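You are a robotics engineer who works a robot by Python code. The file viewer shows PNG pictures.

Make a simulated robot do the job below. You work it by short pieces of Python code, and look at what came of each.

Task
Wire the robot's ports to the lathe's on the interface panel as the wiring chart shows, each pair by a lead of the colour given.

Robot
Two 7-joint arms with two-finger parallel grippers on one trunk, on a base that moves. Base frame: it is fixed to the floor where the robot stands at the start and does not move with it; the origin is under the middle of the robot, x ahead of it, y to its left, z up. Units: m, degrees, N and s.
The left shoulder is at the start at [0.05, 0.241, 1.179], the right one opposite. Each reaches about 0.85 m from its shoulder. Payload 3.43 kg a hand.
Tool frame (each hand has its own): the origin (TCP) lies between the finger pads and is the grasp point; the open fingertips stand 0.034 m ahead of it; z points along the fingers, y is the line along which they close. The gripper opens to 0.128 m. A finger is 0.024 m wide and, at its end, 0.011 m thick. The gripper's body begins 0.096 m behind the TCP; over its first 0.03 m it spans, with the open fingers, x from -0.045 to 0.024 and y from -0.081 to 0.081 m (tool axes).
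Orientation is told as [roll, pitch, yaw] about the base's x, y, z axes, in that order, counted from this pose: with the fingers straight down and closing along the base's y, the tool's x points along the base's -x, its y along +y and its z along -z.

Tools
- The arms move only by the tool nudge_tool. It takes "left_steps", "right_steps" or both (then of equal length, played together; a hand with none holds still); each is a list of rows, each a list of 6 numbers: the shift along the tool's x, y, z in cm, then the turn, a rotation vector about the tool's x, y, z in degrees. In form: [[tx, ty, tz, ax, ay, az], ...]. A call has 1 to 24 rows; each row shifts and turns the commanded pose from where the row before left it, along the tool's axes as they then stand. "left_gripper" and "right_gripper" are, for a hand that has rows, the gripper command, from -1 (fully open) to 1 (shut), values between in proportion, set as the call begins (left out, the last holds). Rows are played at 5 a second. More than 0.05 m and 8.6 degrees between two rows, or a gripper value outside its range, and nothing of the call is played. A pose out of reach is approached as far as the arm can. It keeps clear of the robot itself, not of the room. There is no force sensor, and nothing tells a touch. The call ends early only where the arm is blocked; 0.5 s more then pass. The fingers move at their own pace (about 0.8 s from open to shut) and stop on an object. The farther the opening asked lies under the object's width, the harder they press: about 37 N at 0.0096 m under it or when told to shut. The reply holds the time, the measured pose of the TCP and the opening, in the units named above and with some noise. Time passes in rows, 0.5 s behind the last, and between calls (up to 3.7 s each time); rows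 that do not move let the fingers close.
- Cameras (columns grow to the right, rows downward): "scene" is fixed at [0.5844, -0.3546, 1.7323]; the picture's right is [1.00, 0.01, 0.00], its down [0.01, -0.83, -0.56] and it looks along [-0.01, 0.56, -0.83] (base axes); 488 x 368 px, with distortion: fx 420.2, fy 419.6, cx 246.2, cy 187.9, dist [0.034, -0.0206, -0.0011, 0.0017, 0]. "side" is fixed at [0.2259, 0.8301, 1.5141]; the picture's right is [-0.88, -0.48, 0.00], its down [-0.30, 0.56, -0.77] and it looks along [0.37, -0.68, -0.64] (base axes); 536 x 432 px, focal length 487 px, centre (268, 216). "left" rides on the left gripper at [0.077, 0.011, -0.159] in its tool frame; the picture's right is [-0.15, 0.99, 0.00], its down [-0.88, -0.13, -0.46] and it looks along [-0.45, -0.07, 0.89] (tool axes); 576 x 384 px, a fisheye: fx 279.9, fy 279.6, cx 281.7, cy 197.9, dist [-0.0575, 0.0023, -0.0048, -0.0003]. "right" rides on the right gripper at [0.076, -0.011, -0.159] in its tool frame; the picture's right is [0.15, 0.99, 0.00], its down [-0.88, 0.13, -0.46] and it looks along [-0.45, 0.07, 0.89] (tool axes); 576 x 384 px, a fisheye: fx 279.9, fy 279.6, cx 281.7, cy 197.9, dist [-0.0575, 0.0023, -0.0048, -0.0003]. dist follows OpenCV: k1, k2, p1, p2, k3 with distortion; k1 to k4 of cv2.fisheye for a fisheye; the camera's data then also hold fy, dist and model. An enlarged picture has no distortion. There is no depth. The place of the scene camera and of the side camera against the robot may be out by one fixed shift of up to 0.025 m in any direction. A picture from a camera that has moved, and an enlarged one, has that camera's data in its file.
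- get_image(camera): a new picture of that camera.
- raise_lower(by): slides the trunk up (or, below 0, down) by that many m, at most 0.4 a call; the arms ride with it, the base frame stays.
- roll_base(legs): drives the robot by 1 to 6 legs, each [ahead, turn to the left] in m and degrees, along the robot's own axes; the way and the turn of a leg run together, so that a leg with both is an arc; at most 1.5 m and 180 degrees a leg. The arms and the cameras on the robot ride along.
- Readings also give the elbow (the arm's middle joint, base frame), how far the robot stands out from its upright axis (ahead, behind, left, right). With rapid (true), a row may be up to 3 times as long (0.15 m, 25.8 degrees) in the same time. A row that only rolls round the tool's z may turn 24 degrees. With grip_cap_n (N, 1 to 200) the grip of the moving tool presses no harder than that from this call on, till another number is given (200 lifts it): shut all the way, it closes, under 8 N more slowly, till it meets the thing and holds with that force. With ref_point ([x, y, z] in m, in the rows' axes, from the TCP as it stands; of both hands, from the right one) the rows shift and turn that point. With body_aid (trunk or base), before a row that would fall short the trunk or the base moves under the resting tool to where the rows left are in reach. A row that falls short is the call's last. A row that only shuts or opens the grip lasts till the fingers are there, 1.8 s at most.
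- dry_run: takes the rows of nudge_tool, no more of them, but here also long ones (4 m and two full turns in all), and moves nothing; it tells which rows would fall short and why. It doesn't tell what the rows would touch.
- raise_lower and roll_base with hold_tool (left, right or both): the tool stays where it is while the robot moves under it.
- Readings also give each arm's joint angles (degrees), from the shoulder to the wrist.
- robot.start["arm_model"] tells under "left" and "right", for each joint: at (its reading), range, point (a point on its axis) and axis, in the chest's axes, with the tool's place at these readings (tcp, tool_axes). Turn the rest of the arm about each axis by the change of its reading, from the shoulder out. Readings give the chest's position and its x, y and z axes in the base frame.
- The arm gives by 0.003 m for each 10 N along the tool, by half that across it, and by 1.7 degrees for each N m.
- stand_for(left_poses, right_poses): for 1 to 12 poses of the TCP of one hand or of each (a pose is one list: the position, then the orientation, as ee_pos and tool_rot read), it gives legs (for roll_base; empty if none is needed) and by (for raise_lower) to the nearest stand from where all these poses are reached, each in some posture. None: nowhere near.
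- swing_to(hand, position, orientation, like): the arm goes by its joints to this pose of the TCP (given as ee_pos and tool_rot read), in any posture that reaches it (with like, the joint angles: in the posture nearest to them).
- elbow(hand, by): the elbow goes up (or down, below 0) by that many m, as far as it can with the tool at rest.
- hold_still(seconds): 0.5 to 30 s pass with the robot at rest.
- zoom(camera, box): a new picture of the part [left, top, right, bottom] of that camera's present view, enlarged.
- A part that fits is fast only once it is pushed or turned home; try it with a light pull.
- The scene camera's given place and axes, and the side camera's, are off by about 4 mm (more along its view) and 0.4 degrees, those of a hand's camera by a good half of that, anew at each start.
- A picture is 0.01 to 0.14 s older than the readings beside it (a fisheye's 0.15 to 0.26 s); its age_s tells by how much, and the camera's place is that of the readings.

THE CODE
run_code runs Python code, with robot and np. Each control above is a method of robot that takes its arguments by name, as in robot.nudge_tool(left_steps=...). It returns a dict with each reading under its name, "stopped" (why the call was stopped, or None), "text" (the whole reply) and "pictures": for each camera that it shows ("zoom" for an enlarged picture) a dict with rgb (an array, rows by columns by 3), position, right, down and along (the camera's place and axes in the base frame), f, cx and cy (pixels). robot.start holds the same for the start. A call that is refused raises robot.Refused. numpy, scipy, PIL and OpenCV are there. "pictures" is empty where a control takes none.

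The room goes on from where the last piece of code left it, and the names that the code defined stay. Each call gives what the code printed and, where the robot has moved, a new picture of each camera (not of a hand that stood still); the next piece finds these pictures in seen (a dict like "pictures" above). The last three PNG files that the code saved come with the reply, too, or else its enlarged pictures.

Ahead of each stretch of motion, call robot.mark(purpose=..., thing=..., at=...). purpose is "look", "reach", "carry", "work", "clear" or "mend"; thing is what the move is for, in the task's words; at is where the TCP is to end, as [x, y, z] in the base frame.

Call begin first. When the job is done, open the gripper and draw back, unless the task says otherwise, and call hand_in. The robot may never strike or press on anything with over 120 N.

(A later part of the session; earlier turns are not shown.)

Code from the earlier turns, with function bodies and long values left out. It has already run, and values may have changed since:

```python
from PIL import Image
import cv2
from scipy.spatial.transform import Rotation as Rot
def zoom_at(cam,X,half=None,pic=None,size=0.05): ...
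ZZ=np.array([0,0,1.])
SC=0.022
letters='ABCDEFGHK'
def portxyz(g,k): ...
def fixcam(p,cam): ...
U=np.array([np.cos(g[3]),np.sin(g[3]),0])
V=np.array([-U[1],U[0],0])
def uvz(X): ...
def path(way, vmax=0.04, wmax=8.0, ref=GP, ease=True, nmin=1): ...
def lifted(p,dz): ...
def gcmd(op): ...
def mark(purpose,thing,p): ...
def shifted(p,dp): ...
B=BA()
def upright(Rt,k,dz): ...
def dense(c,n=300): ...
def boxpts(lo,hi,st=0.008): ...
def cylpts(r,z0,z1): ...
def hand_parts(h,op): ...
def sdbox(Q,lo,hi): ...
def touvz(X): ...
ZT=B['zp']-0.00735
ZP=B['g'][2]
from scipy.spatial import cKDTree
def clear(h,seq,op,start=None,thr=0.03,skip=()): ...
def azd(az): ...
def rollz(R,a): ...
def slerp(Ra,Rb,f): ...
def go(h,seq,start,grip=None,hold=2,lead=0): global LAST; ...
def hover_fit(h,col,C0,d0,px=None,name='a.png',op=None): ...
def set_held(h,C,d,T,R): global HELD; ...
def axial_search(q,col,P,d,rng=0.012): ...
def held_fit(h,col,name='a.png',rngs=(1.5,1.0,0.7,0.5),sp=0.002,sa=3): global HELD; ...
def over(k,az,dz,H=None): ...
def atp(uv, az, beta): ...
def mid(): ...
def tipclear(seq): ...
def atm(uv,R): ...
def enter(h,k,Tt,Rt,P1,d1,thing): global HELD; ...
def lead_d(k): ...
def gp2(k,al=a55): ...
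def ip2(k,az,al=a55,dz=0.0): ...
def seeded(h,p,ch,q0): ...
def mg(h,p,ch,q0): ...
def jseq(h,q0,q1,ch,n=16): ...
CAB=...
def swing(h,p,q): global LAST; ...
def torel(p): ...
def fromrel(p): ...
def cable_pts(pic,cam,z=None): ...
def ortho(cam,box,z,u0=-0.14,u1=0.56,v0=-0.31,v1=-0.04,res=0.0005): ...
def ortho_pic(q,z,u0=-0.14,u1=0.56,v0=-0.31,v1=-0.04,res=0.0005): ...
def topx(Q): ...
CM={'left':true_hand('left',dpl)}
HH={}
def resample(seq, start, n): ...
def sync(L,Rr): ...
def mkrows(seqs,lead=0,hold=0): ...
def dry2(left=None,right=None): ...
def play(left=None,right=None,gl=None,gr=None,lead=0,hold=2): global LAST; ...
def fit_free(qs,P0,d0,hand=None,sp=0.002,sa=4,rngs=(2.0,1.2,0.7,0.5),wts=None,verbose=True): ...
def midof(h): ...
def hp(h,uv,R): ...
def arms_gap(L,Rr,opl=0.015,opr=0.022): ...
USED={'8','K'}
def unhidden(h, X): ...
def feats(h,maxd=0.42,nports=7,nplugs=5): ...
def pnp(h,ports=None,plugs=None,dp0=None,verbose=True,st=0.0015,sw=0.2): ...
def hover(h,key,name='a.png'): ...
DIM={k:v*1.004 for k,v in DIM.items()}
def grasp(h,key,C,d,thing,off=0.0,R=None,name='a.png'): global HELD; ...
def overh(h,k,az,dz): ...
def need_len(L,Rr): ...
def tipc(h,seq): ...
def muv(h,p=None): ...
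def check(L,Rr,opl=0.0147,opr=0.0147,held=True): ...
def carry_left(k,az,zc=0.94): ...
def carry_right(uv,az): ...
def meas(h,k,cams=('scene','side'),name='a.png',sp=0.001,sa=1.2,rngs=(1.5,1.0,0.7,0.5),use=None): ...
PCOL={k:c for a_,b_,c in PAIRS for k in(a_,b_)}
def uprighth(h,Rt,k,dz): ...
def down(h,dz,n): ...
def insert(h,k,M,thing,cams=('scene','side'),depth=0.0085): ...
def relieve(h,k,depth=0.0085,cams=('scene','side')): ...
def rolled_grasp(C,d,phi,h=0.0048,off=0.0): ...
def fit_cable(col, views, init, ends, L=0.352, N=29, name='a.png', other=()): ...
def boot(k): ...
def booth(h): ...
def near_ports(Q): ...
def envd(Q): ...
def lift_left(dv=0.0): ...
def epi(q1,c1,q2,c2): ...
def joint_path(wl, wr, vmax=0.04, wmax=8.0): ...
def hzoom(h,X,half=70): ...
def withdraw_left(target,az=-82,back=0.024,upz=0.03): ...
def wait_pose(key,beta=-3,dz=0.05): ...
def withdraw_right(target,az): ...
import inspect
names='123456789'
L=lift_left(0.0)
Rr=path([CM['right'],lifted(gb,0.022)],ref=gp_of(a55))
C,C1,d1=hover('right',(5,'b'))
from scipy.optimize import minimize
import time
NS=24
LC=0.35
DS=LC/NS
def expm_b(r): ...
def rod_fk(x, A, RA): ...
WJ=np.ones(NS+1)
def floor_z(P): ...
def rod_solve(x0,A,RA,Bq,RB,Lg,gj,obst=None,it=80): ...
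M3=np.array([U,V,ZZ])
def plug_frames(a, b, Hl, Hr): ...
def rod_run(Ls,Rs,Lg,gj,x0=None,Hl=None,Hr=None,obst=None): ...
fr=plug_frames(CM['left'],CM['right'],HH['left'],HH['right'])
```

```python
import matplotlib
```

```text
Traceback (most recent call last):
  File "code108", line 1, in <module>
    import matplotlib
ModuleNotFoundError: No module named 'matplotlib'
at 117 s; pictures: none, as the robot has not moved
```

```python
def plot_rods(rods,name='a.png',extra=()):
    S=1500; cols=[(0,0,255),(0,160,0),(255,0,255),(0,170,200),(120,120,120),(255,120,0),(0,0,0),(150,60,200)]
    def mk(fx,w,h): return np.full((h,w,3),255,np.uint8),fx
    top=mk(lambda p:(int((p[0]+0.08)*S),int((0.17-p[1])*S)),900,560); fr_=mk(lambda p:(int((p[0]+0.08)*S),int((1.17-p[2])*S)),900,520); sd=mk(lambda p:(int((p[1]+0.2)*S),int((1.17-p[2])*S)),560,520)
    for im,fx in(top,fr_,sd):
        for k in names+letters:
            p=uvz(portxyz(B['g'],k)); cv2.circle(im,fx(p),8,(0,0,0),1 if k not in USED else -1)
            if im is top[0]: cv2.putText(im,k,(fx(p)[0]+8,fx(p)[1]+18),0,0.5,(0,0,0))
        for k,c in CAB.items(): cv2.polylines(im,[np.array([fx(p) for p in c],np.int32)],False,(225,200,120),3,cv2.LINE_AA)
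        for c,col in zip(rods,cols*3): cv2.polylines(im,[np.array([fx(p) for p in c],np.int32)],False,col,2,cv2.LINE_AA)
    Image.fromarray(np.vstack([np.hstack([top[0],np.full((560,560,3),255,np.uint8)]),np.hstack([fr_[0],sd[0]])])).save(name)
def carry_way(kl,kr,azl,azr,zs=1.02):
    pl=muv('left'); pr=muv('right'); Rl=CM['left'][1]; Rr_=CM['right'][1]; el=overh('left',kl,azl,0.0); er=overh('right',kr,azr,0.0); ql=muv('left',el); qr=muv('right',er)
    wl=[CM['left']];wr=[CM['right']]
    for f in(0.33,0.66,1.0):
        wl.append(hp('left',tuple(pl[:2]+(ql-pl)[:2]*f)+(pl[2]+(zs-pl[2])*min(1,1.5*f),),slerp(Rl,el[1],f)))
        wr.append(hp('right',tuple(pr[:2]+(qr-pr)[:2]*f+[0,-0.05*(f>0.5)])+(pr[2]+(zs-pr[2])*min(1,1.5*f),),slerp(Rr_,er[1],f)))
    return joint_path(wl+[el],wr+[er])
t0=time.time(); res=[]
Ls,Rs=carry_way('H','6',-80,22,0.94)
for Lg in(0.05,0.065,0.08,0.10):
    x,out=rod_run([CM['left']]+Ls,[CM['right']]+Rs,Lg,0.7); res.append(out[-1]); print(Lg,time.time()-t0)
plot_rods(res,'a.png')
```

```text
0.05 8.50409722328186
0.065 15.684989929199219
0.08 23.797801971435547
0.1 31.663007497787476
at 117 s; pictures: a.png
```

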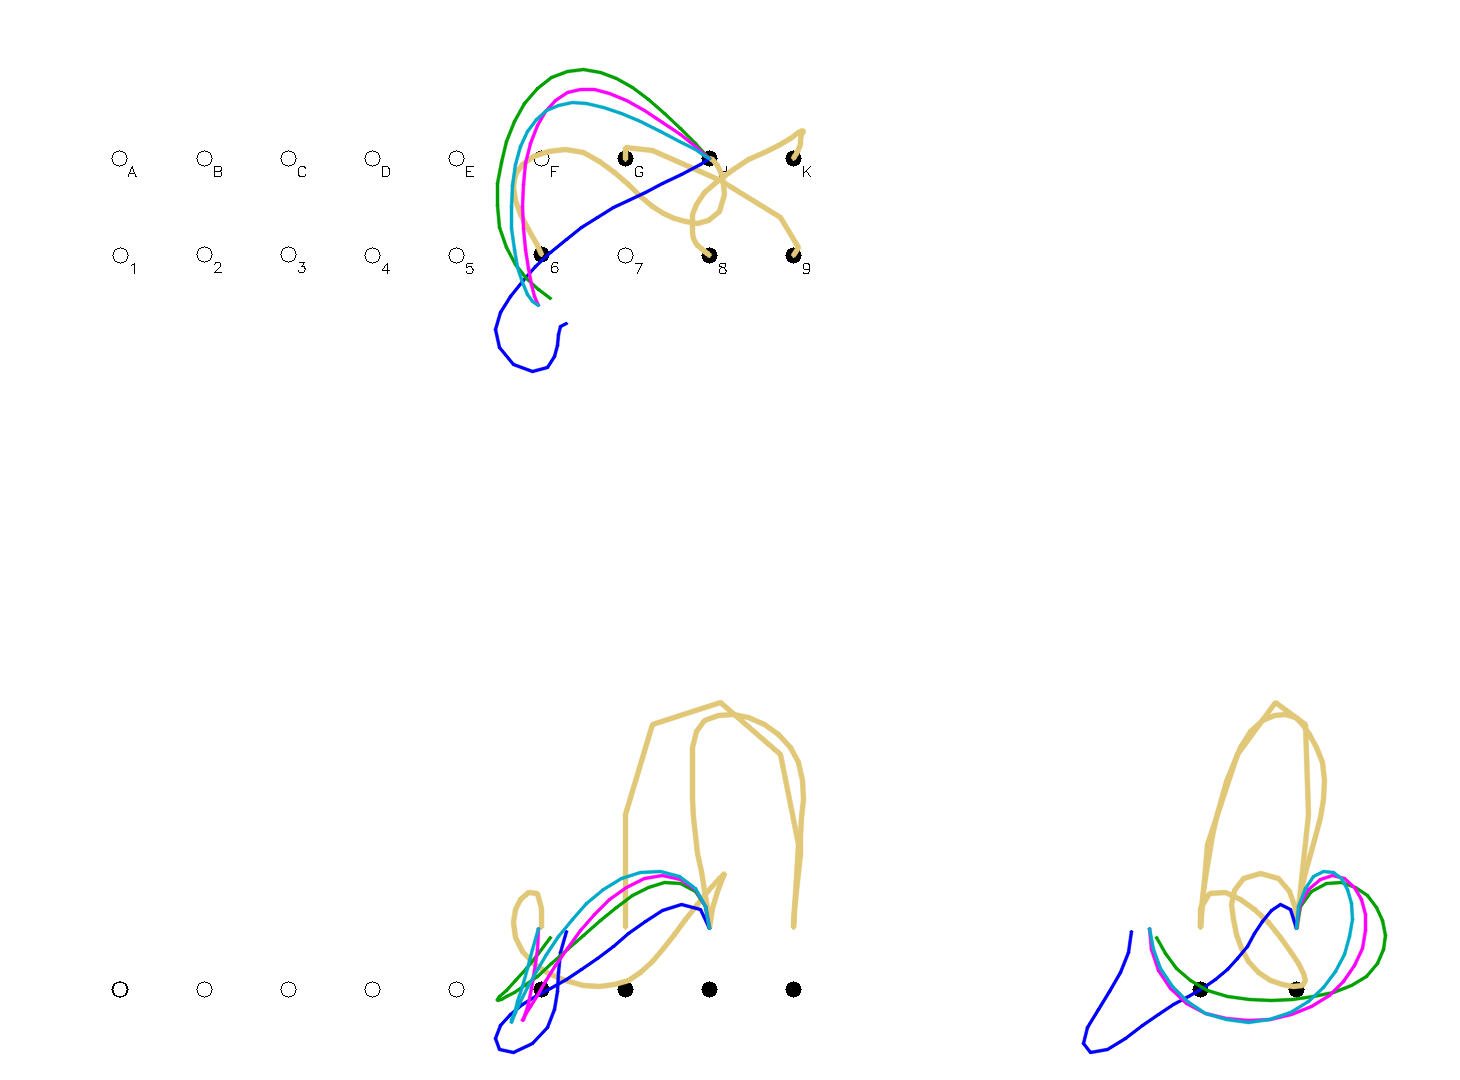

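```python
def rod_solve(x0,A,RA,Bq,RB,Lg,gj,obst=None,it=25,mu=30.):
    x=x0.ravel().copy(); n=x.size; Kd=(np.array([1,1,gj])*WJ[:,None]).ravel()
    for _ in range(it):
        X=np.vstack([x,x+1e-6*np.eye(n)]).reshape(n+1,NS+1,3); P,Re=rod_fk(X,A,RA); J=(P[1:]-P[0])/1e-6; P0=P[0]
        g=Kd*x+DS*DS/Lg**3*J[:,1:-1,2].sum(1); Jf=J.reshape(n,-1); H=np.diag(Kd*1.3)+mu*Jf@Jf.T/NS*10
        pen=np.minimum(P0[:,2]-floor_z(P0),0); act=pen<0; Jz=J[:,act,2]; g=g+3e3*Jz@pen[act]; H=H+3e3*Jz@Jz.T
        if obst is not None:
            Pm=np.vstack([P0,(P0[1:]+P0[:-1])/2]); Jm=np.concatenate([J,(J[:,1:]+J[:,:-1])/2],1); dd,ii=obst.query(Pm); act=dd<0.009
            if act.any():
                nn=(Pm[act]-obst.data[ii[act]])/dd[act,None]; Jn=(Jm[:,act]*nn).sum(2); g=g+3e3*Jn@(dd[act]-0.009); H=H+3e3*Jn@Jn.T
        c=np.c_[(P[:,-1]-Bq),Rot.from_matrix(Re@RB.T).as_rotvec()]; Jc=((c[1:]-c[0])/1e-6).T; c0=c[0]
        sc=min(1,0.004/(np.linalg.norm(c0[:3])+1e-9),0.1/(np.linalg.norm(c0[3:])+1e-9))
        KK=np.block([[H,Jc.T],[Jc,-1e-8*np.eye(6)]]); st=np.linalg.solve(KK,-np.r_[g,sc*c0])[:n]
        m=max(np.abs(st).max()/0.08,np.abs(st@Jf).max()/0.006,1); x=x+st/m
    return x.reshape(-1,3),P0,np.abs(c0).max()
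t0=time.time(); res=[]
for Lg in(0.05,0.065,0.08,0.10):
    x,out=rod_run([CM['left']]*3+Ls+[Ls[-1]]*3,[CM['right']]*3+Rs,Lg,0.7); res.append(out[-1]); print(Lg,time.time()-t0,x[:,2].sum())
plot_rods(res,'a.png')
```

```text
0.05 0.8530042171478271 -1.5078488005022284
0.065 1.6571524143218994 -1.3931274251637644
0.08 2.5250730514526367 -3.173206843428478
0.1 3.3375895023345947 -3.964500788640032
at 117 s; pictures: a.png
```

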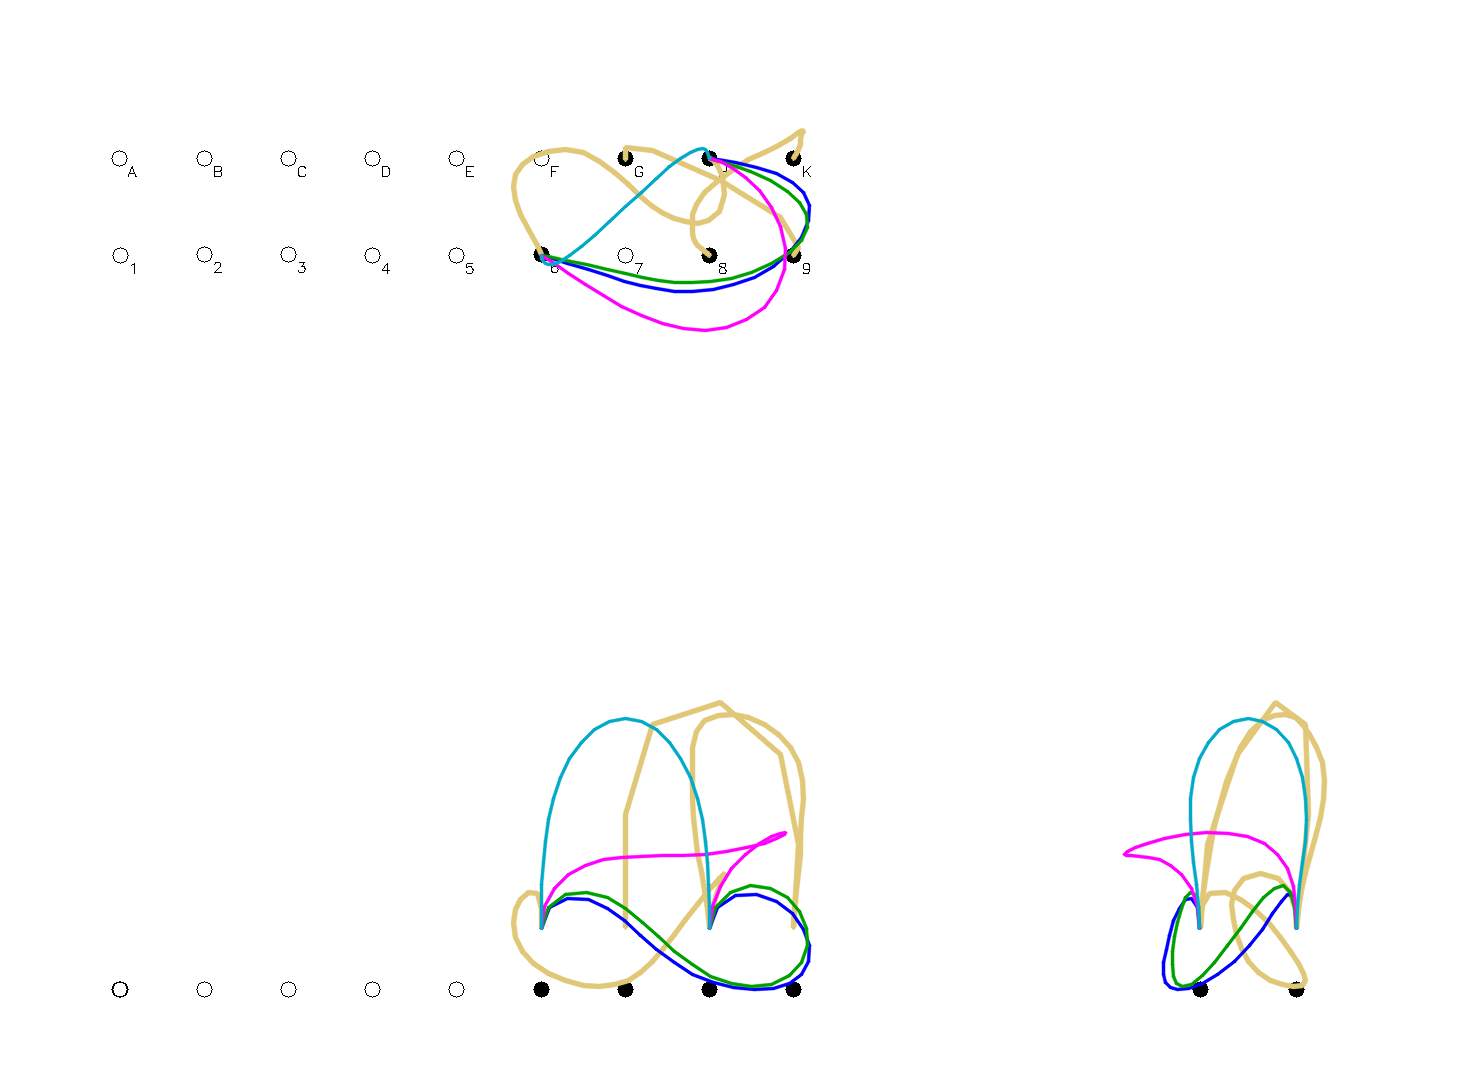

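```python
def rod_hand_gap(out,Ls,Rs):
    n=len(out); Ls=Ls+[Ls[-1]]*(n-len(Ls)); Rs=Rs+[Rs[-1]]*(n-len(Rs)); res={}
    for h,S in(('left',Ls),('right',Rs)):
        pts=np.vstack(list(hand_parts(h,0.0147).values()))[::2]
        res[h]=[int(1000*cKDTree(touvz(T+pts@R.T)).query(dense(P,80)[10:-10])[0].min()) for P,(T,R) in zip(out,S)]
    return res
pl=muv('left'); pr=muv('right'); Rl0=CM['left'][1]; Rr0=CM['right'][1]
eF=overh('left','F',-74,0.0135); pre=(eF[0]-0.028*U+0.020*V+0.002*ZZ,eF[1]); Rle=eF[1]; Rre=overh('right','4',32,0.02)[1]
qp=muv('left',pre); print(qp)
wl=[CM['left'],hp('left',pl+[.02,0,.015],slerp(Rl0,Rle,.1)),hp('left',(0.125,-0.085,0.975),slerp(Rl0,Rle,.45)),hp('left',(0.165,0.0,1.022),slerp(Rl0,Rle,.85)),hp('left',(0.215,0.06,1.015),Rle),hp('left',(0.245,0.082,0.975),Rle),pre]
wr=[CM['right'],hp('right',pr+[0,-.006,.022],slerp(Rr0,Rre,.08)),hp('right',(0.42,-0.165,0.955),slerp(Rr0,Rre,.45)),hp('right',(0.365,-0.145,1.01),slerp(Rr0,Rre,.85)),hp('right',(0.295,-0.115,1.01),Rre),hp('right',(0.24,-0.095,0.98),Rre),hp('right',(0.205,-0.085,0.945),Rre)]
L,Rr=joint_path(wl,wr); check(L,Rr)
x,out=rod_run([CM['left']]*3+L,[CM['right']]*3+Rr,0.1,0.7); out=out[3:]
print(rod_hand_gap(out,L,Rr)); plot_rods(out[::-2][::-1],'a.png')
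```

```text
[0.2527 0.0843 0.9211]
rows 18 18 right hand would fall short: row 12, 13, 14 (row 12: joint 4 at its end (1 is at the shoulder); short by 0.016 m and 7.0 degrees; another posture of the arm reaches the last pose; with body_aid the robot looks for a place from which the rows are in reach)
 L fing-panel 20mm@17, fing-6H 10mm@17 (of 18) {'table': 28, 'panel': [120, 115, 102, 88, 78, 74, 76, 83, 93, 101, 106, 107, 105, 100, 80, 48, 20, 6], '6H': 27}
 R fing-table 5mm@0 (of 18) {'table': 16}
 gap [145, 182, 219, 248, 267, 281, 277, 267, 256, 243, 229, 213, 188, 164, 145, 118, 97, 90]
 cable needed [327, 319, 314, 308, 301, 295, 289, 285, 281, 276, 270, 262, 245, 225, 214, 210, 211, 212]
{'left': [53, 51, 50, 50, 50, 50, 50, 50, 50, 50, 49, 49, 48, 47, 46, 46, 45, 45], 'right': [50, 50, 49, 48, 47, 47, 47, 48, 48, 49, 49, 50, 49, 49, 48, 47, 48, 48]}
at 117 s; pictures: scene, side, a.png
```

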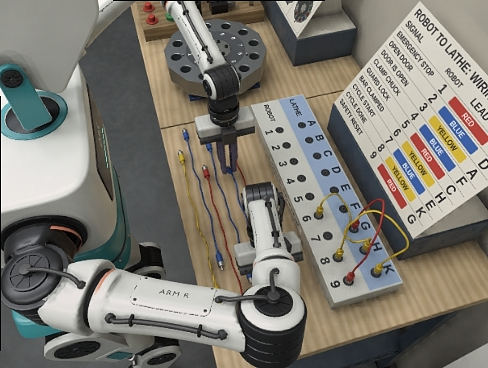

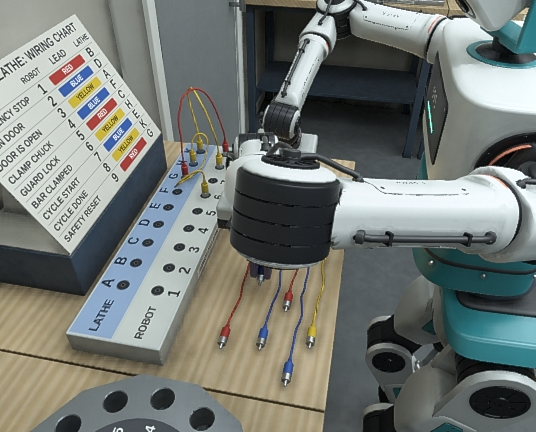

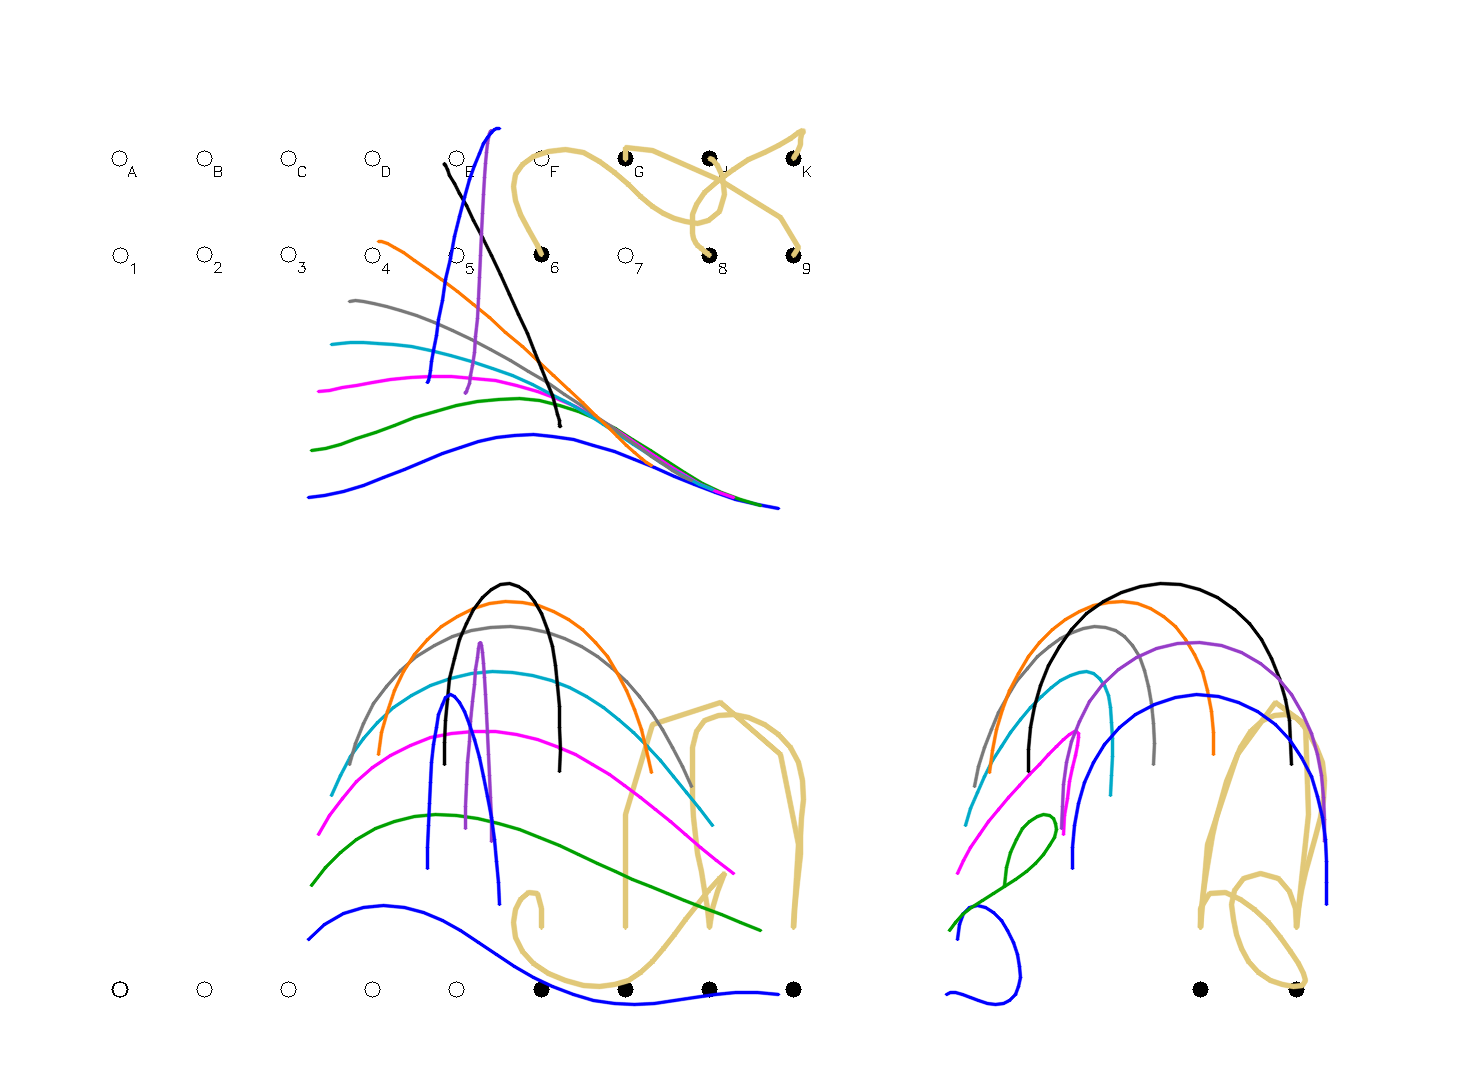

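```python
Raz=lambda h,az: overh(h,'5',az,0.02)[1]
wr=[CM['right'],hp('right',pr+[0,-.006,.022],slerp(Rr0,Raz('right',50),.08)),hp('right',(0.42,-0.16,0.955),slerp(Rr0,Raz('right',50),.45)),hp('right',(0.37,-0.135,1.005),slerp(Rr0,Raz('right',48),.85)),hp('right',(0.30,-0.105,1.0),Raz('right',44)),hp('right',(0.24,-0.088,0.975),Raz('right',38)),hp('right',(0.208,-0.083,0.945),Raz('right',33))]
L,Rr=joint_path(wl,wr); check(L,Rr)
```

```text
rows 17 17 every row is in reach
 L fing-panel 20mm@16, fing-6H 10mm@16 (of 17) {'table': 28, 'panel': [120, 113, 98, 84, 76, 74, 80, 89, 99, 106, 107, 105, 100, 82, 49, 20, 6], '6H': 27}
 R fing-table 6mm@0 (of 17) {'table': 17}
 gap [147, 191, 234, 262, 281, 284, 272, 261, 248, 233, 215, 186, 156, 138, 118, 97, 90]
 cable needed [326, 319, 313, 305, 297, 291, 286, 282, 277, 271, 262, 241, 220, 207, 204, 207, 209]
at 117 s; pictures: scene, side
```

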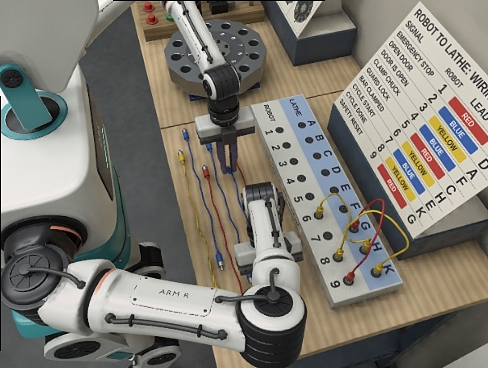

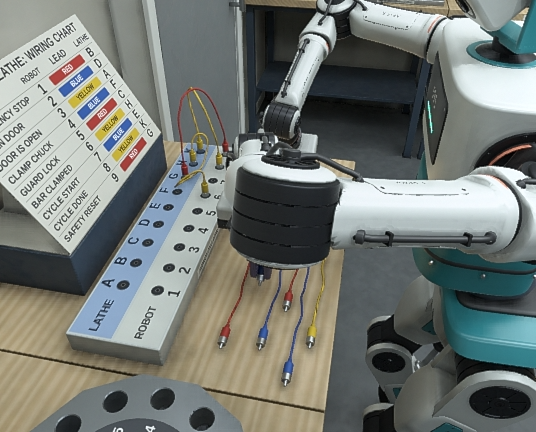

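```python
mark('carry','blue lead for 4-F',L[-1])
play(L,Rr,hold=3)
M=meas('left','F',cams=('scene',))
```

```text
left t=121.0 rows=20 err=[-2.8 -0.6  0.4] rot=0.49 open=0.0137 q=[79.0, 19.1, -92.2, 58.6, 129.2, -39.3, -58.9]
right t=121.0 rows=20 err=[-1.1 -1.1 -2.4] rot=0.49 open=0.0132 q=[76.9, 42.5, -97.4, 133.7, 19.4, -63.0, 75.1]
left dt [ 0.9  0.8 -1.5] dw [ 0.2  -0.04  0.05] sd [0.12 0.24 0.16] D:0.02 4:0.04 E:0.06 5:0.07 F:0.08 6b:0.20
 rigid tip-port uvz mm [-29.94  20.38   5.03] tilt(u,v) deg [0.1 0. ] sleeve gap 14.49
 hand  tip-port uvz mm [-29.75  20.49   5.07] tilt(u,v) deg [-0.2  0.1] sleeve gap 14.53
 all   tip-port uvz mm [-30.44  20.42   5.17] tilt(u,v) deg [-0.6  0.1] sleeve gap 14.62 ['scene']
at 121 s; pictures: scene, right, left, side, a.png
```

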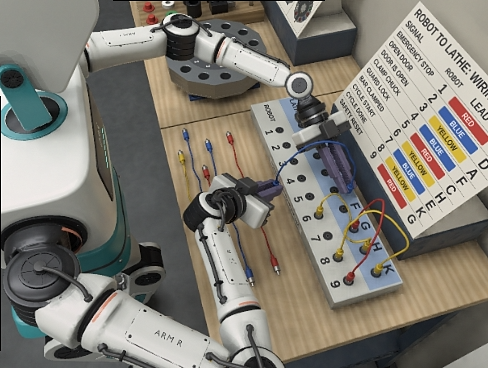

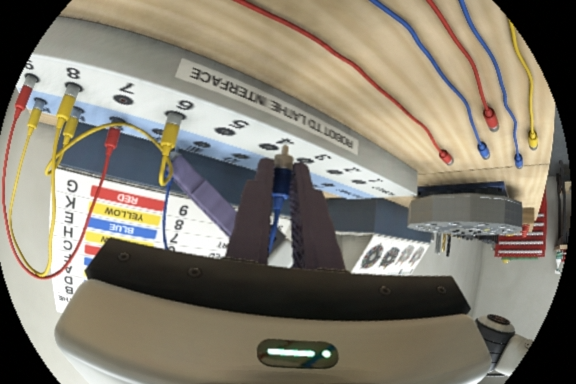

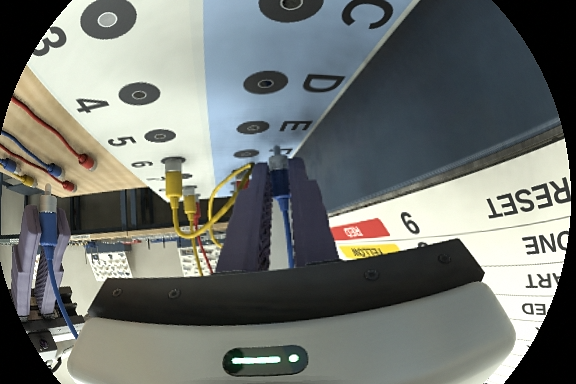

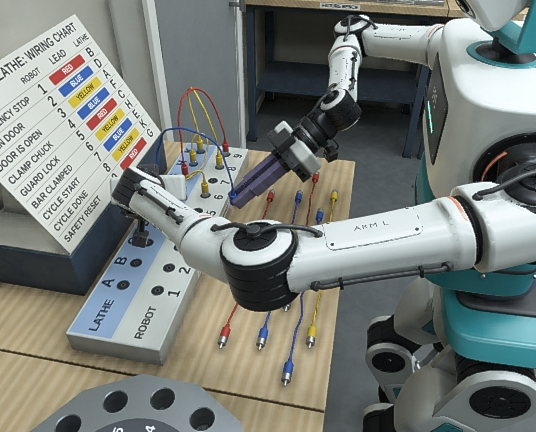

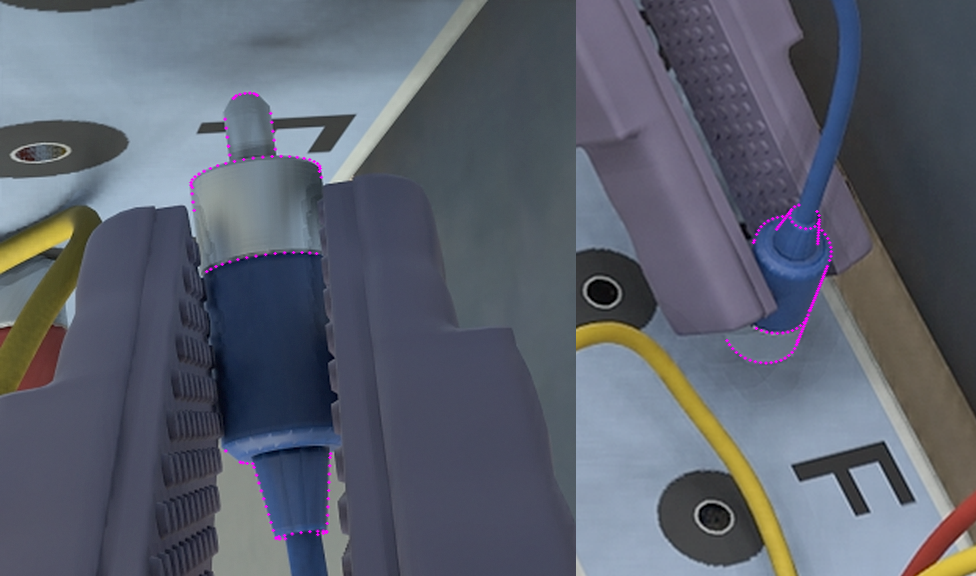

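```python
Tt,Rt,P1,d1=M; HH['left']=dict(P=Rt.T@(P1-Tt),d=Rt.T@d1); CM['left']=(Tt,Rt)
e_=overh('left','F',-78,DIM['pin']+0.0028)
mid=(e_[0]-0.009*U+0.014*V+0.0003*ZZ,slerp(Rt,e_[1],.6))
L=path([CM['left'],mid,e_],vmax=0.011,ref=midof('left')); check(L,None,held='left')
mark('carry','blue lead for 4-F',L[-1]); play(L,hold=3)
M=meas('left','F',cams=('scene',))
```

```text
rows 5 0 every row is in reach
 L fing-panel 16mm@4, fing-6H -1mm@3 (of 5) {'panel': [4, 3, 3, 3, 3], '6H': 7}
left t=122.7 rows=8 err=[-1.1 -0.1  3.2] rot=0.43 open=0.0137 q=[77.4, 15.9, -90.0, 57.1, 129.0, -41.8, -61.6]
left dt [ 1.9  0.8 -2.6] dw [ 0.06  0.05 -0.01] sd [0.12 0.21 0.14] D:0.04 4:0.08 E:0.07 5:0.11 F:0.04
 rigid tip-port uvz mm [0.95 0.44 3.49] tilt(u,v) deg [ 0.2 -0.2] sleeve gap 12.95
 hand  tip-port uvz mm [1.32 0.34 3.46] tilt(u,v) deg [ 0.3 -0.3] sleeve gap 12.91
 all   tip-port uvz mm [1.07 0.28 3.53] tilt(u,v) deg [ 0.5 -0.3] sleeve gap 12.98 ['scene']
at 123 s; pictures: scene, left, side, a.png
```

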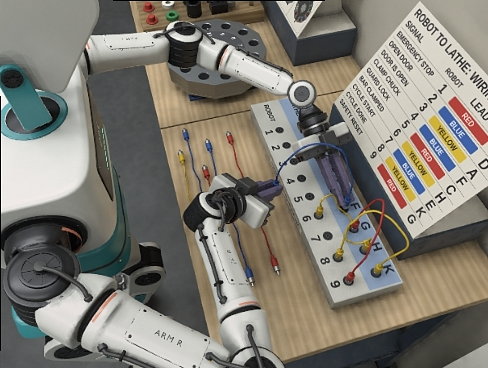

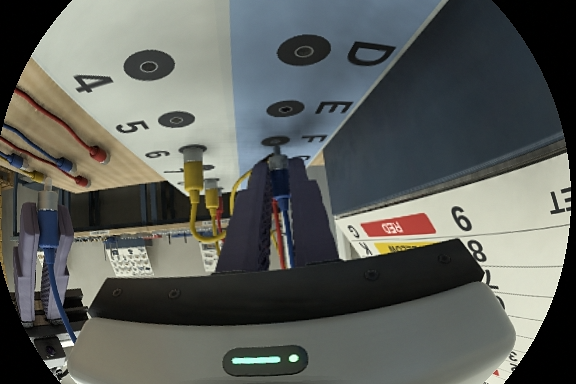

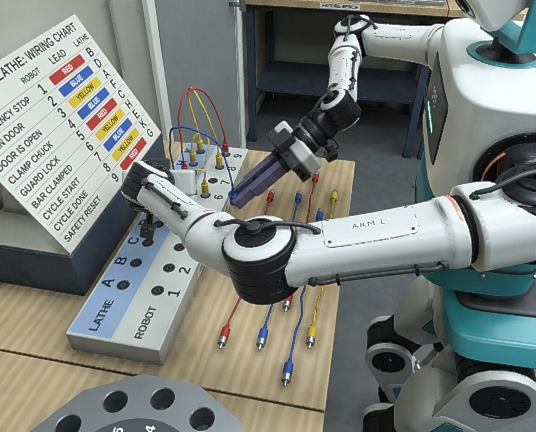

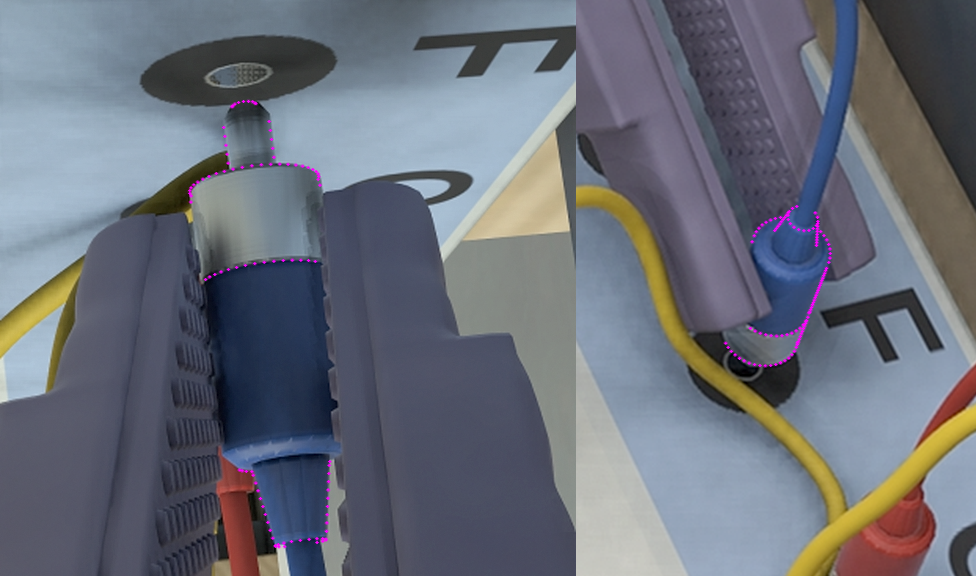

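```python
XF=portxyz(B['g'],'F'); dp=pnp('left')
ql=shifted(fixcam(zoom_at('left',XF+0.012*ZZ-0.015*V,half=60),'left'),dp); qs_=fixcam(zoom_at('scene',XF+0.015*ZZ,size=0.05),'scene'); qr=fixcam(zoom_at('right',XF+0.015*ZZ,half=50),'right')
Q6n=fit_cable(PCOL['6'],[qs_,ql,qr],CAB['6H']+np.array([0,-0.01,0])*(np.exp(-((np.arange(29)-19.5)/3.5)**2))[:,None],[boot('H'),boot('6')],L=0.35,name='a.png')
print((Q6n-uvz(XF))[13:25].round(4)*1000)
```

```text
left dt [ 1.8  0.8 -2.6] dw [ 0.06  0.06 -0.02] sd [0.12 0.21 0.14] D:0.03 4:0.08 E:0.05 5:0.11 F:0.03
[[ 55.4 -13.    3.7]
 [ 47.4  -4.4   1.6]
 [ 37.4   1.9   1.3]
 [ 25.8   1.7   2.6]
 [ 15.4  -2.4   6.6]
 [  7.1  -9.   11.9]
 [ -1.7 -15.4  17.1]
 [ -8.1 -20.9  25.6]
 [-10.5 -24.7  36.8]
 [-11.  -29.6  48.2]
 [-11.  -36.3  58.7]
 [ -9.1 -44.   67.8]]
at 123 s; pictures: a.png
```

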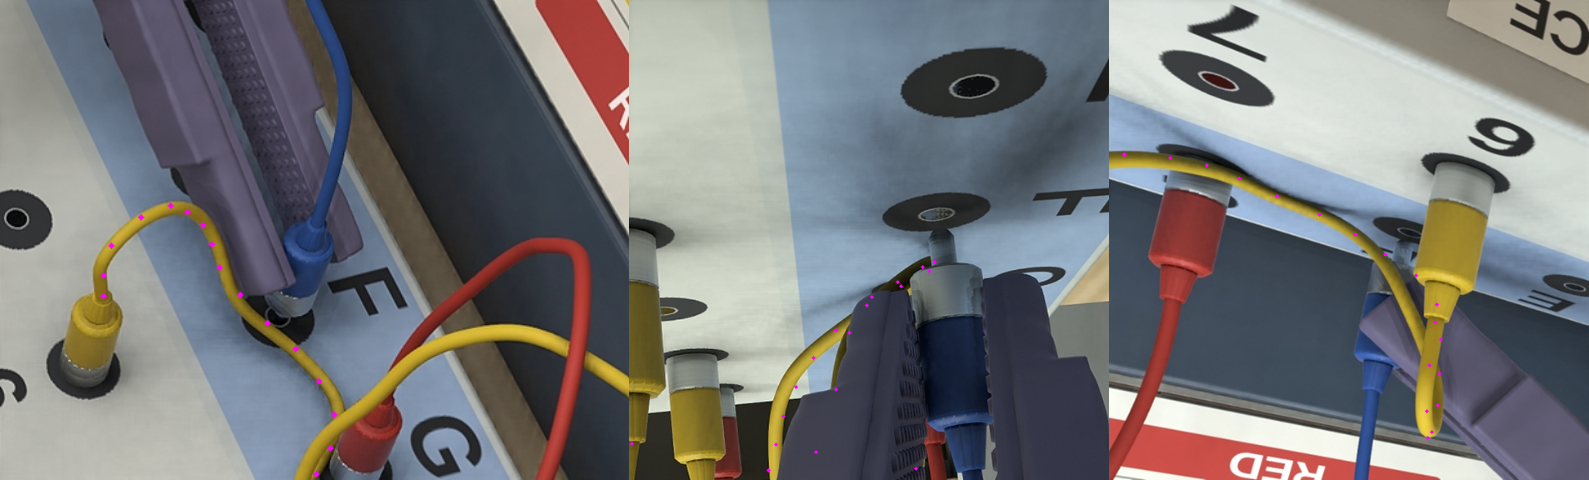

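```python
def enter(h,k,M,thing,cams=('scene',)):
    Tt,Rt,P1,d1=M; HH[h]=dict(P=Rt.T@(P1-Tt),d=Rt.T@d1); CM[h]=(Tt,Rt)
    s=[uprighth(h,Rt,k,dz) for dz in(DIM['pin']+0.0022,DIM['pin']+0.0005,DIM['pin']-0.002,0.0035)]
    mark('work',thing,uprighth(h,Rt,k,0.0005)); play(**{h:s},hold=1); USED.add(k)
    M=meas(h,k,cams,name='b.png'); e=M[2]+DIM['pin']*M[3]-portxyz(B['g'],k)
    return M,not(M[2][2]-ZP>0.0083 or np.hypot(e[0],e[1])>0.0013)
def push(h,k,cams=('scene',),depth=0.0085):
    play(**{h:down(h,0.0035+depth,4)},hold=3); M=meas(h,k,cams); return M,M[2][2]-ZP<0.00085
M,ok=enter('left','F',M,'blue plug into port F'); print(ok)
```

```text
left t=123.8 rows=5 err=[-1.3 -1.2  4.9] rot=0.12 open=0.0137 q=[76.9, 15.7, -90.0, 57.0, 128.3, -41.5, -61.8]
left dt [ 1.3  0.9 -1.3] dw [0.08 0.09 0.01] sd [0.12 0.23 0.18] D:0.03 4:0.05 E:0.03 5:0.06 6b:0.14
 rigid tip-port uvz mm [ 0.   -0.13 -2.4 ] tilt(u,v) deg [-0.   0.2] sleeve gap 7.05
 hand  tip-port uvz mm [ 0.6   0.07 -2.47] tilt(u,v) deg [0.1 0.3] sleeve gap 6.99
 all   tip-port uvz mm [ 0.27 -0.   -2.38] tilt(u,v) deg [0.2 0.3] sleeve gap 7.07 ['scene']
True
at 124 s; pictures: scene, left, side, b.png
```

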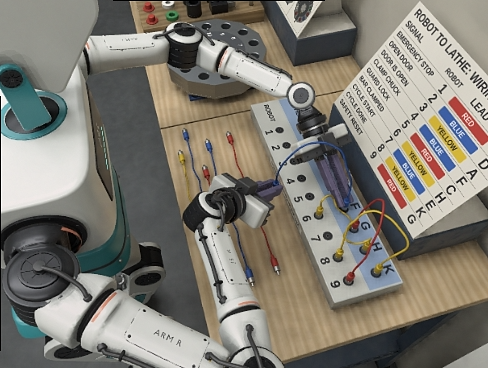

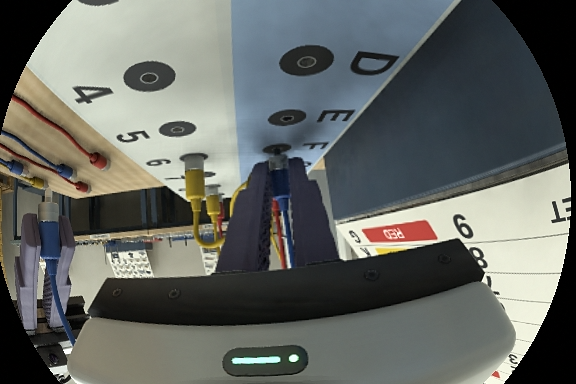

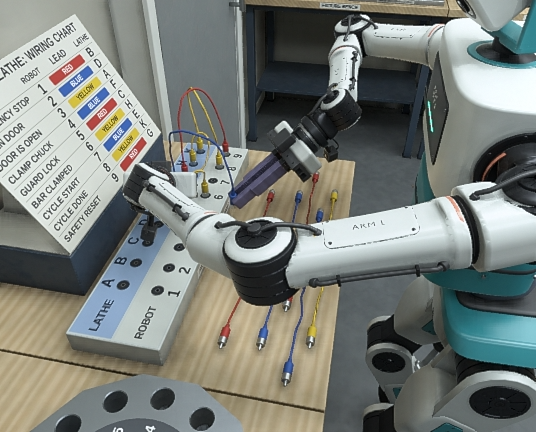

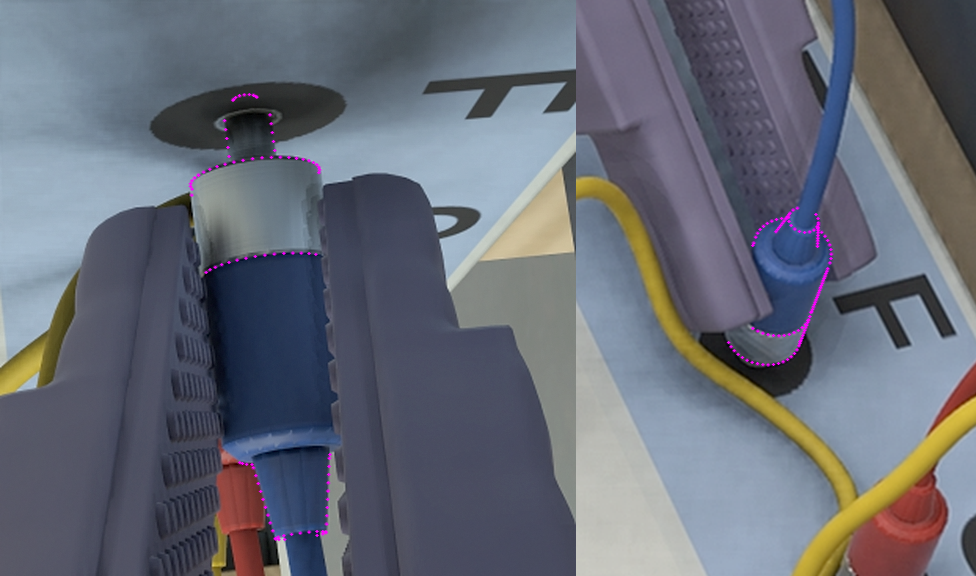

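```python
M,ok=push('left','F'); print(ok)
if ok: print(relieve('left','F',cams=('scene',)))
```

```text
left t=125.4 rows=7 err=[-2.1 -1.8  9. ] rot=0.59 open=0.0137 q=[75.6, 15.3, -89.0, 55.6, 128.5, -41.9, -63.5]
left dt [ 1.8  1.6 -0.5] dw [0.15 0.14 0.15] sd [0.1  0.24 0.17] D:0.03 4:0.06 E:0.03 5:0.07 6b:0.07 4b:0.23
 rigid tip-port uvz mm [-0.02 -0.06 -9.23] tilt(u,v) deg [0.4 0.2] sleeve gap 0.22
 hand  tip-port uvz mm [ 0.95  0.21 -9.27] tilt(u,v) deg [0.8 0.4] sleeve gap 0.18
 all   tip-port uvz mm [ 0.17  0.18 -9.11] tilt(u,v) deg [0.7 0.4] sleeve gap 0.35 ['scene']
True
left t=126.3 rows=4 err=[-0.6 -0.8  1.1] rot=0.22 open=0.0137 q=[77.3, 15.6, -91.4, 56.8, 129.5, -41.0, -62.3]
left dt [ 0.7  0.7 -2.1] dw [0.01 0.09 0.03] sd [0.11 0.23 0.18] D:0.01 4:0.05 E:0.05 5:0.05 6b:0.10
 rigid tip-port uvz mm [-0.16 -0.08 -9.08] tilt(u,v) deg [-0.3  0. ] sleeve gap 0.37
 hand  tip-port uvz mm [ 0.77  0.2  -9.15] tilt(u,v) deg [0.1 0.2] sleeve gap 0.31
 all   tip-port uvz mm [ 0.1   0.14 -9.01] tilt(u,v) deg [-0.1  0.2] sleeve gap 0.44 ['scene']
holds
True
at 126 s; pictures: scene, left, side, a.png, b.png
```

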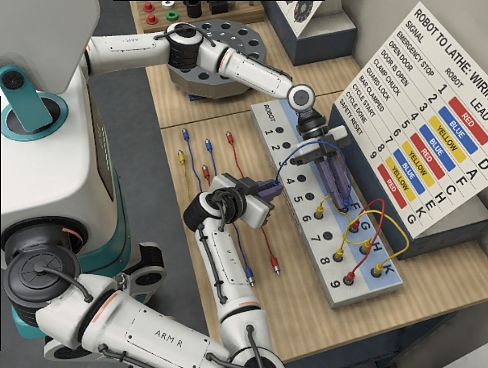

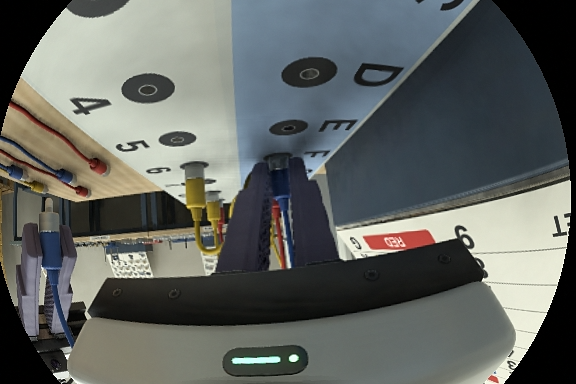

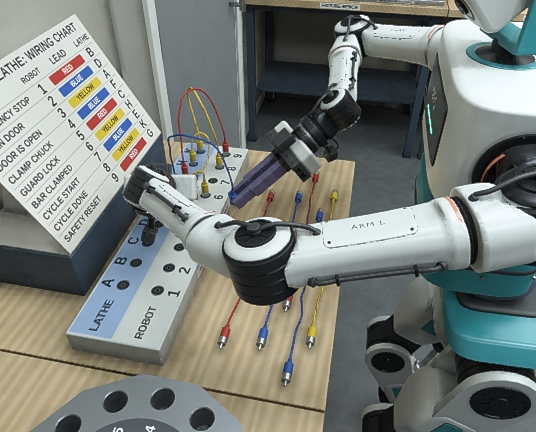

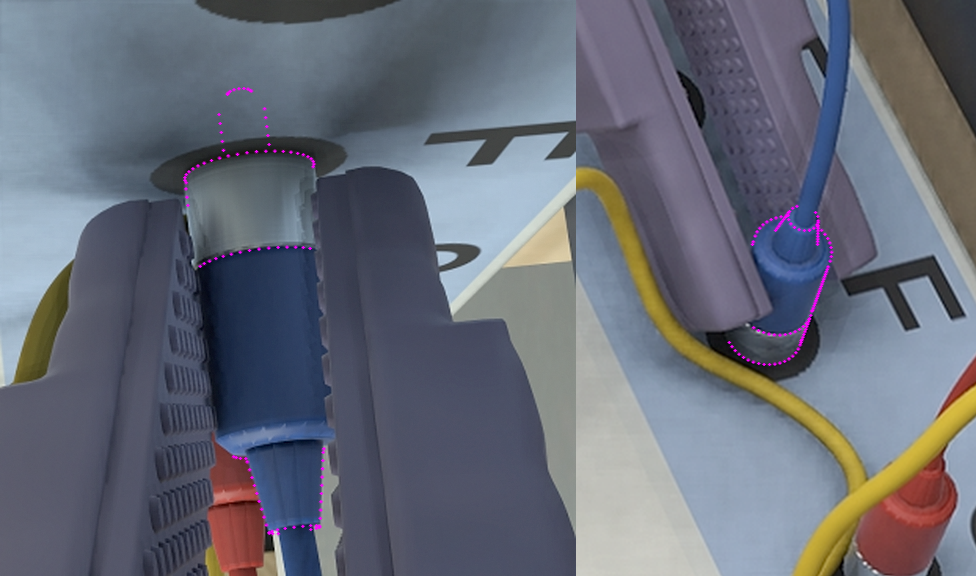

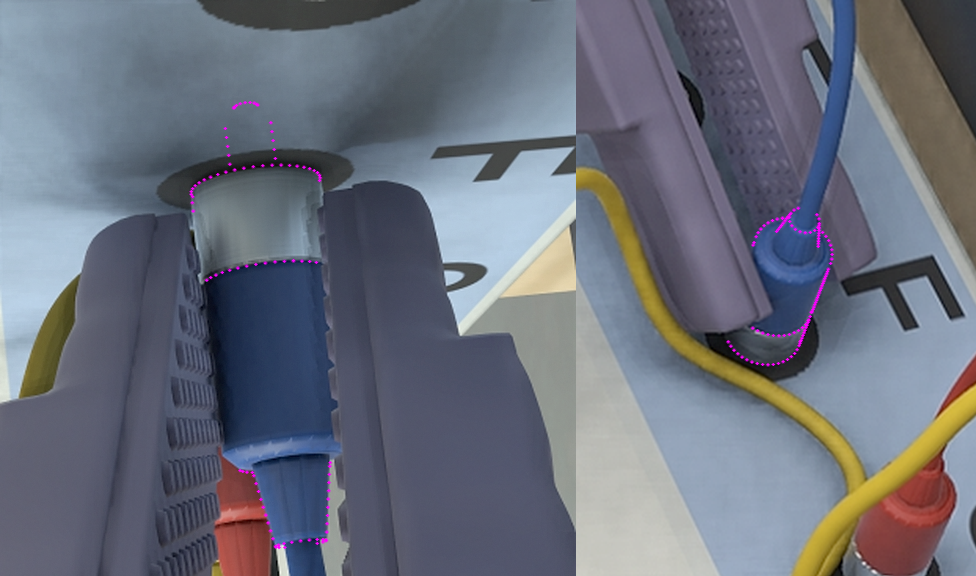

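```python
CAB['6H']=Q6n; CAB['4F']=out[-1]+np.outer(np.linspace(1,0,NS+1),[0.028,-0.02,-0.015])
ga=gp2((4,'a')); L=withdraw_left(lifted(ga,0.022),az=-78,upz=0.03,back=0.026)
print(clear('left',L,0.023,CM['left'])); del CAB['4F']
e4=overh('right','4',22,0.0145); q4=muv('right',e4)
Rr=path([CM['right'],hp('right',(0.185,-0.035,0.947),slerp(CM['right'][1],e4[1],.6)),hp('right',q4+[0.001,-0.003,0.012],e4[1]),e4],ref=midof('right'),vmax=0.025)
Rr=[CM['right']]*(len(L)-len(Rr)-3)+Rr
check(L,Rr,0.023,0.0147,held='right')
```

```text
fing-table 24mm@16, fing-panel 10mm@0, fing-plugs 4mm@0, fing-6H -2mm@0, fing-4F 11mm@0 (of 17)
rows 17 14 every row is in reach
 L fing-table 24mm@16, fing-panel 10mm@0, fing-plugs 4mm@0, fing-6H -2mm@0 (of 17) 
 R fing-panel 20mm@13 (of 14) {'panel': [46, 46, 46, 46, 46, 46, 46, 46, 39, 32, 32, 25, 13, 5]}
 gap [75, 88, 92, 104, 111, 119, 118, 124, 128, 136, 130, 105, 93, 83, 59, 42, 28]
at 126 s; pictures: scene, side
```

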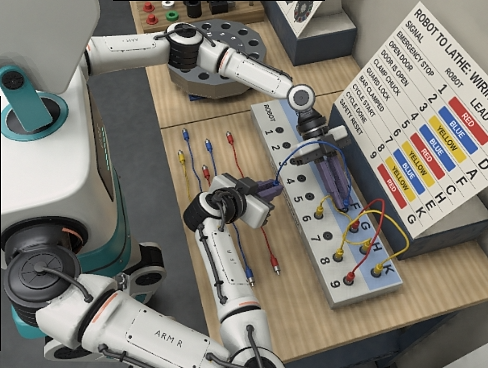

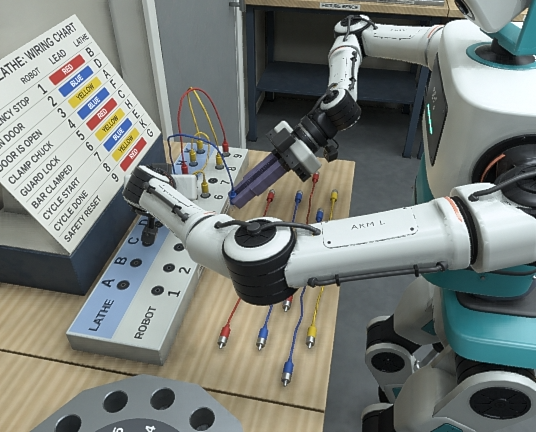

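```python
wp=wait_pose((4,'a'),beta=-12,dz=0.045)
L=withdraw_left(wp,az=-78,upz=0.03,back=0.026)
e4=overh('right','4',26,0.0145); q4=muv('right',e4)
Rr=path([CM['right'],hp('right',(0.185,-0.035,0.947),slerp(CM['right'][1],e4[1],.6)),hp('right',q4+[0.001,-0.003,0.012],e4[1]),e4],ref=midof('right'),vmax=0.025)
Rr=[CM['right']]*(len(L)-len(Rr)-1)+Rr
check(L,Rr,0.023,0.0147,held='right')
g_=arms_gap(L,Rr,0.023,0.0147)
if min(g_)>60:
    mark('carry','blue lead for 4-F',Rr[-1]); play(L,Rr,gl=gcmd(0.023),lead=1,hold=3); M=meas('right','4',cams=('scene','side'))
```

```text
rows 15 14 every row is in reach
 L fing-panel 10mm@0, fing-plugs 4mm@0, fing-6H -2mm@0 (of 15) 
 R fing-panel 20mm@13 (of 14) {'panel': [46, 46, 46, 46, 46, 46, 46, 46, 39, 32, 32, 25, 13, 5]}
 gap [75, 88, 93, 106, 112, 119, 119, 127, 135, 151, 158, 142, 135, 126, 121]
left t=130.7 rows=19 err=[-2.1  0.2  0.8] rot=0.57 open=0.0225 q=[110.2, 43.4, -118.6, 123.5, 91.3, -81.4, -14.2]
right t=130.7 rows=19 err=[-1.8 -1.8 -1.1] rot=0.42 open=0.0132 q=[75.5, 28.1, -95.6, 113.1, 20.2, -62.9, 76.9]
right dt [ 0.2  1.7 -1.4] dw [ 0.04 -0.13  0.03] sd [0.15 0.1  0.1 ] 5:0.03 7:0.03 4:0.09 3:0.07 E:0.05 2:0.02 1:0.09 6a:0.21
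 rigid tip-port uvz mm [-1.49 -0.41  2.34] tilt(u,v) deg [ 0.2 -0.4] sleeve gap 11.79
 hand  tip-port uvz mm [-1.5  -0.24  2.1 ] tilt(u,v) deg [ 0.6 -0.2] sleeve gap 11.55
 all   tip-port uvz mm [-0.84 -1.26  2.36] tilt(u,v) deg [ 0.6 -0.3] sleeve gap 11.81 ['scene', 'side']
at 131 s; pictures: scene, right, left, side, a.png
```

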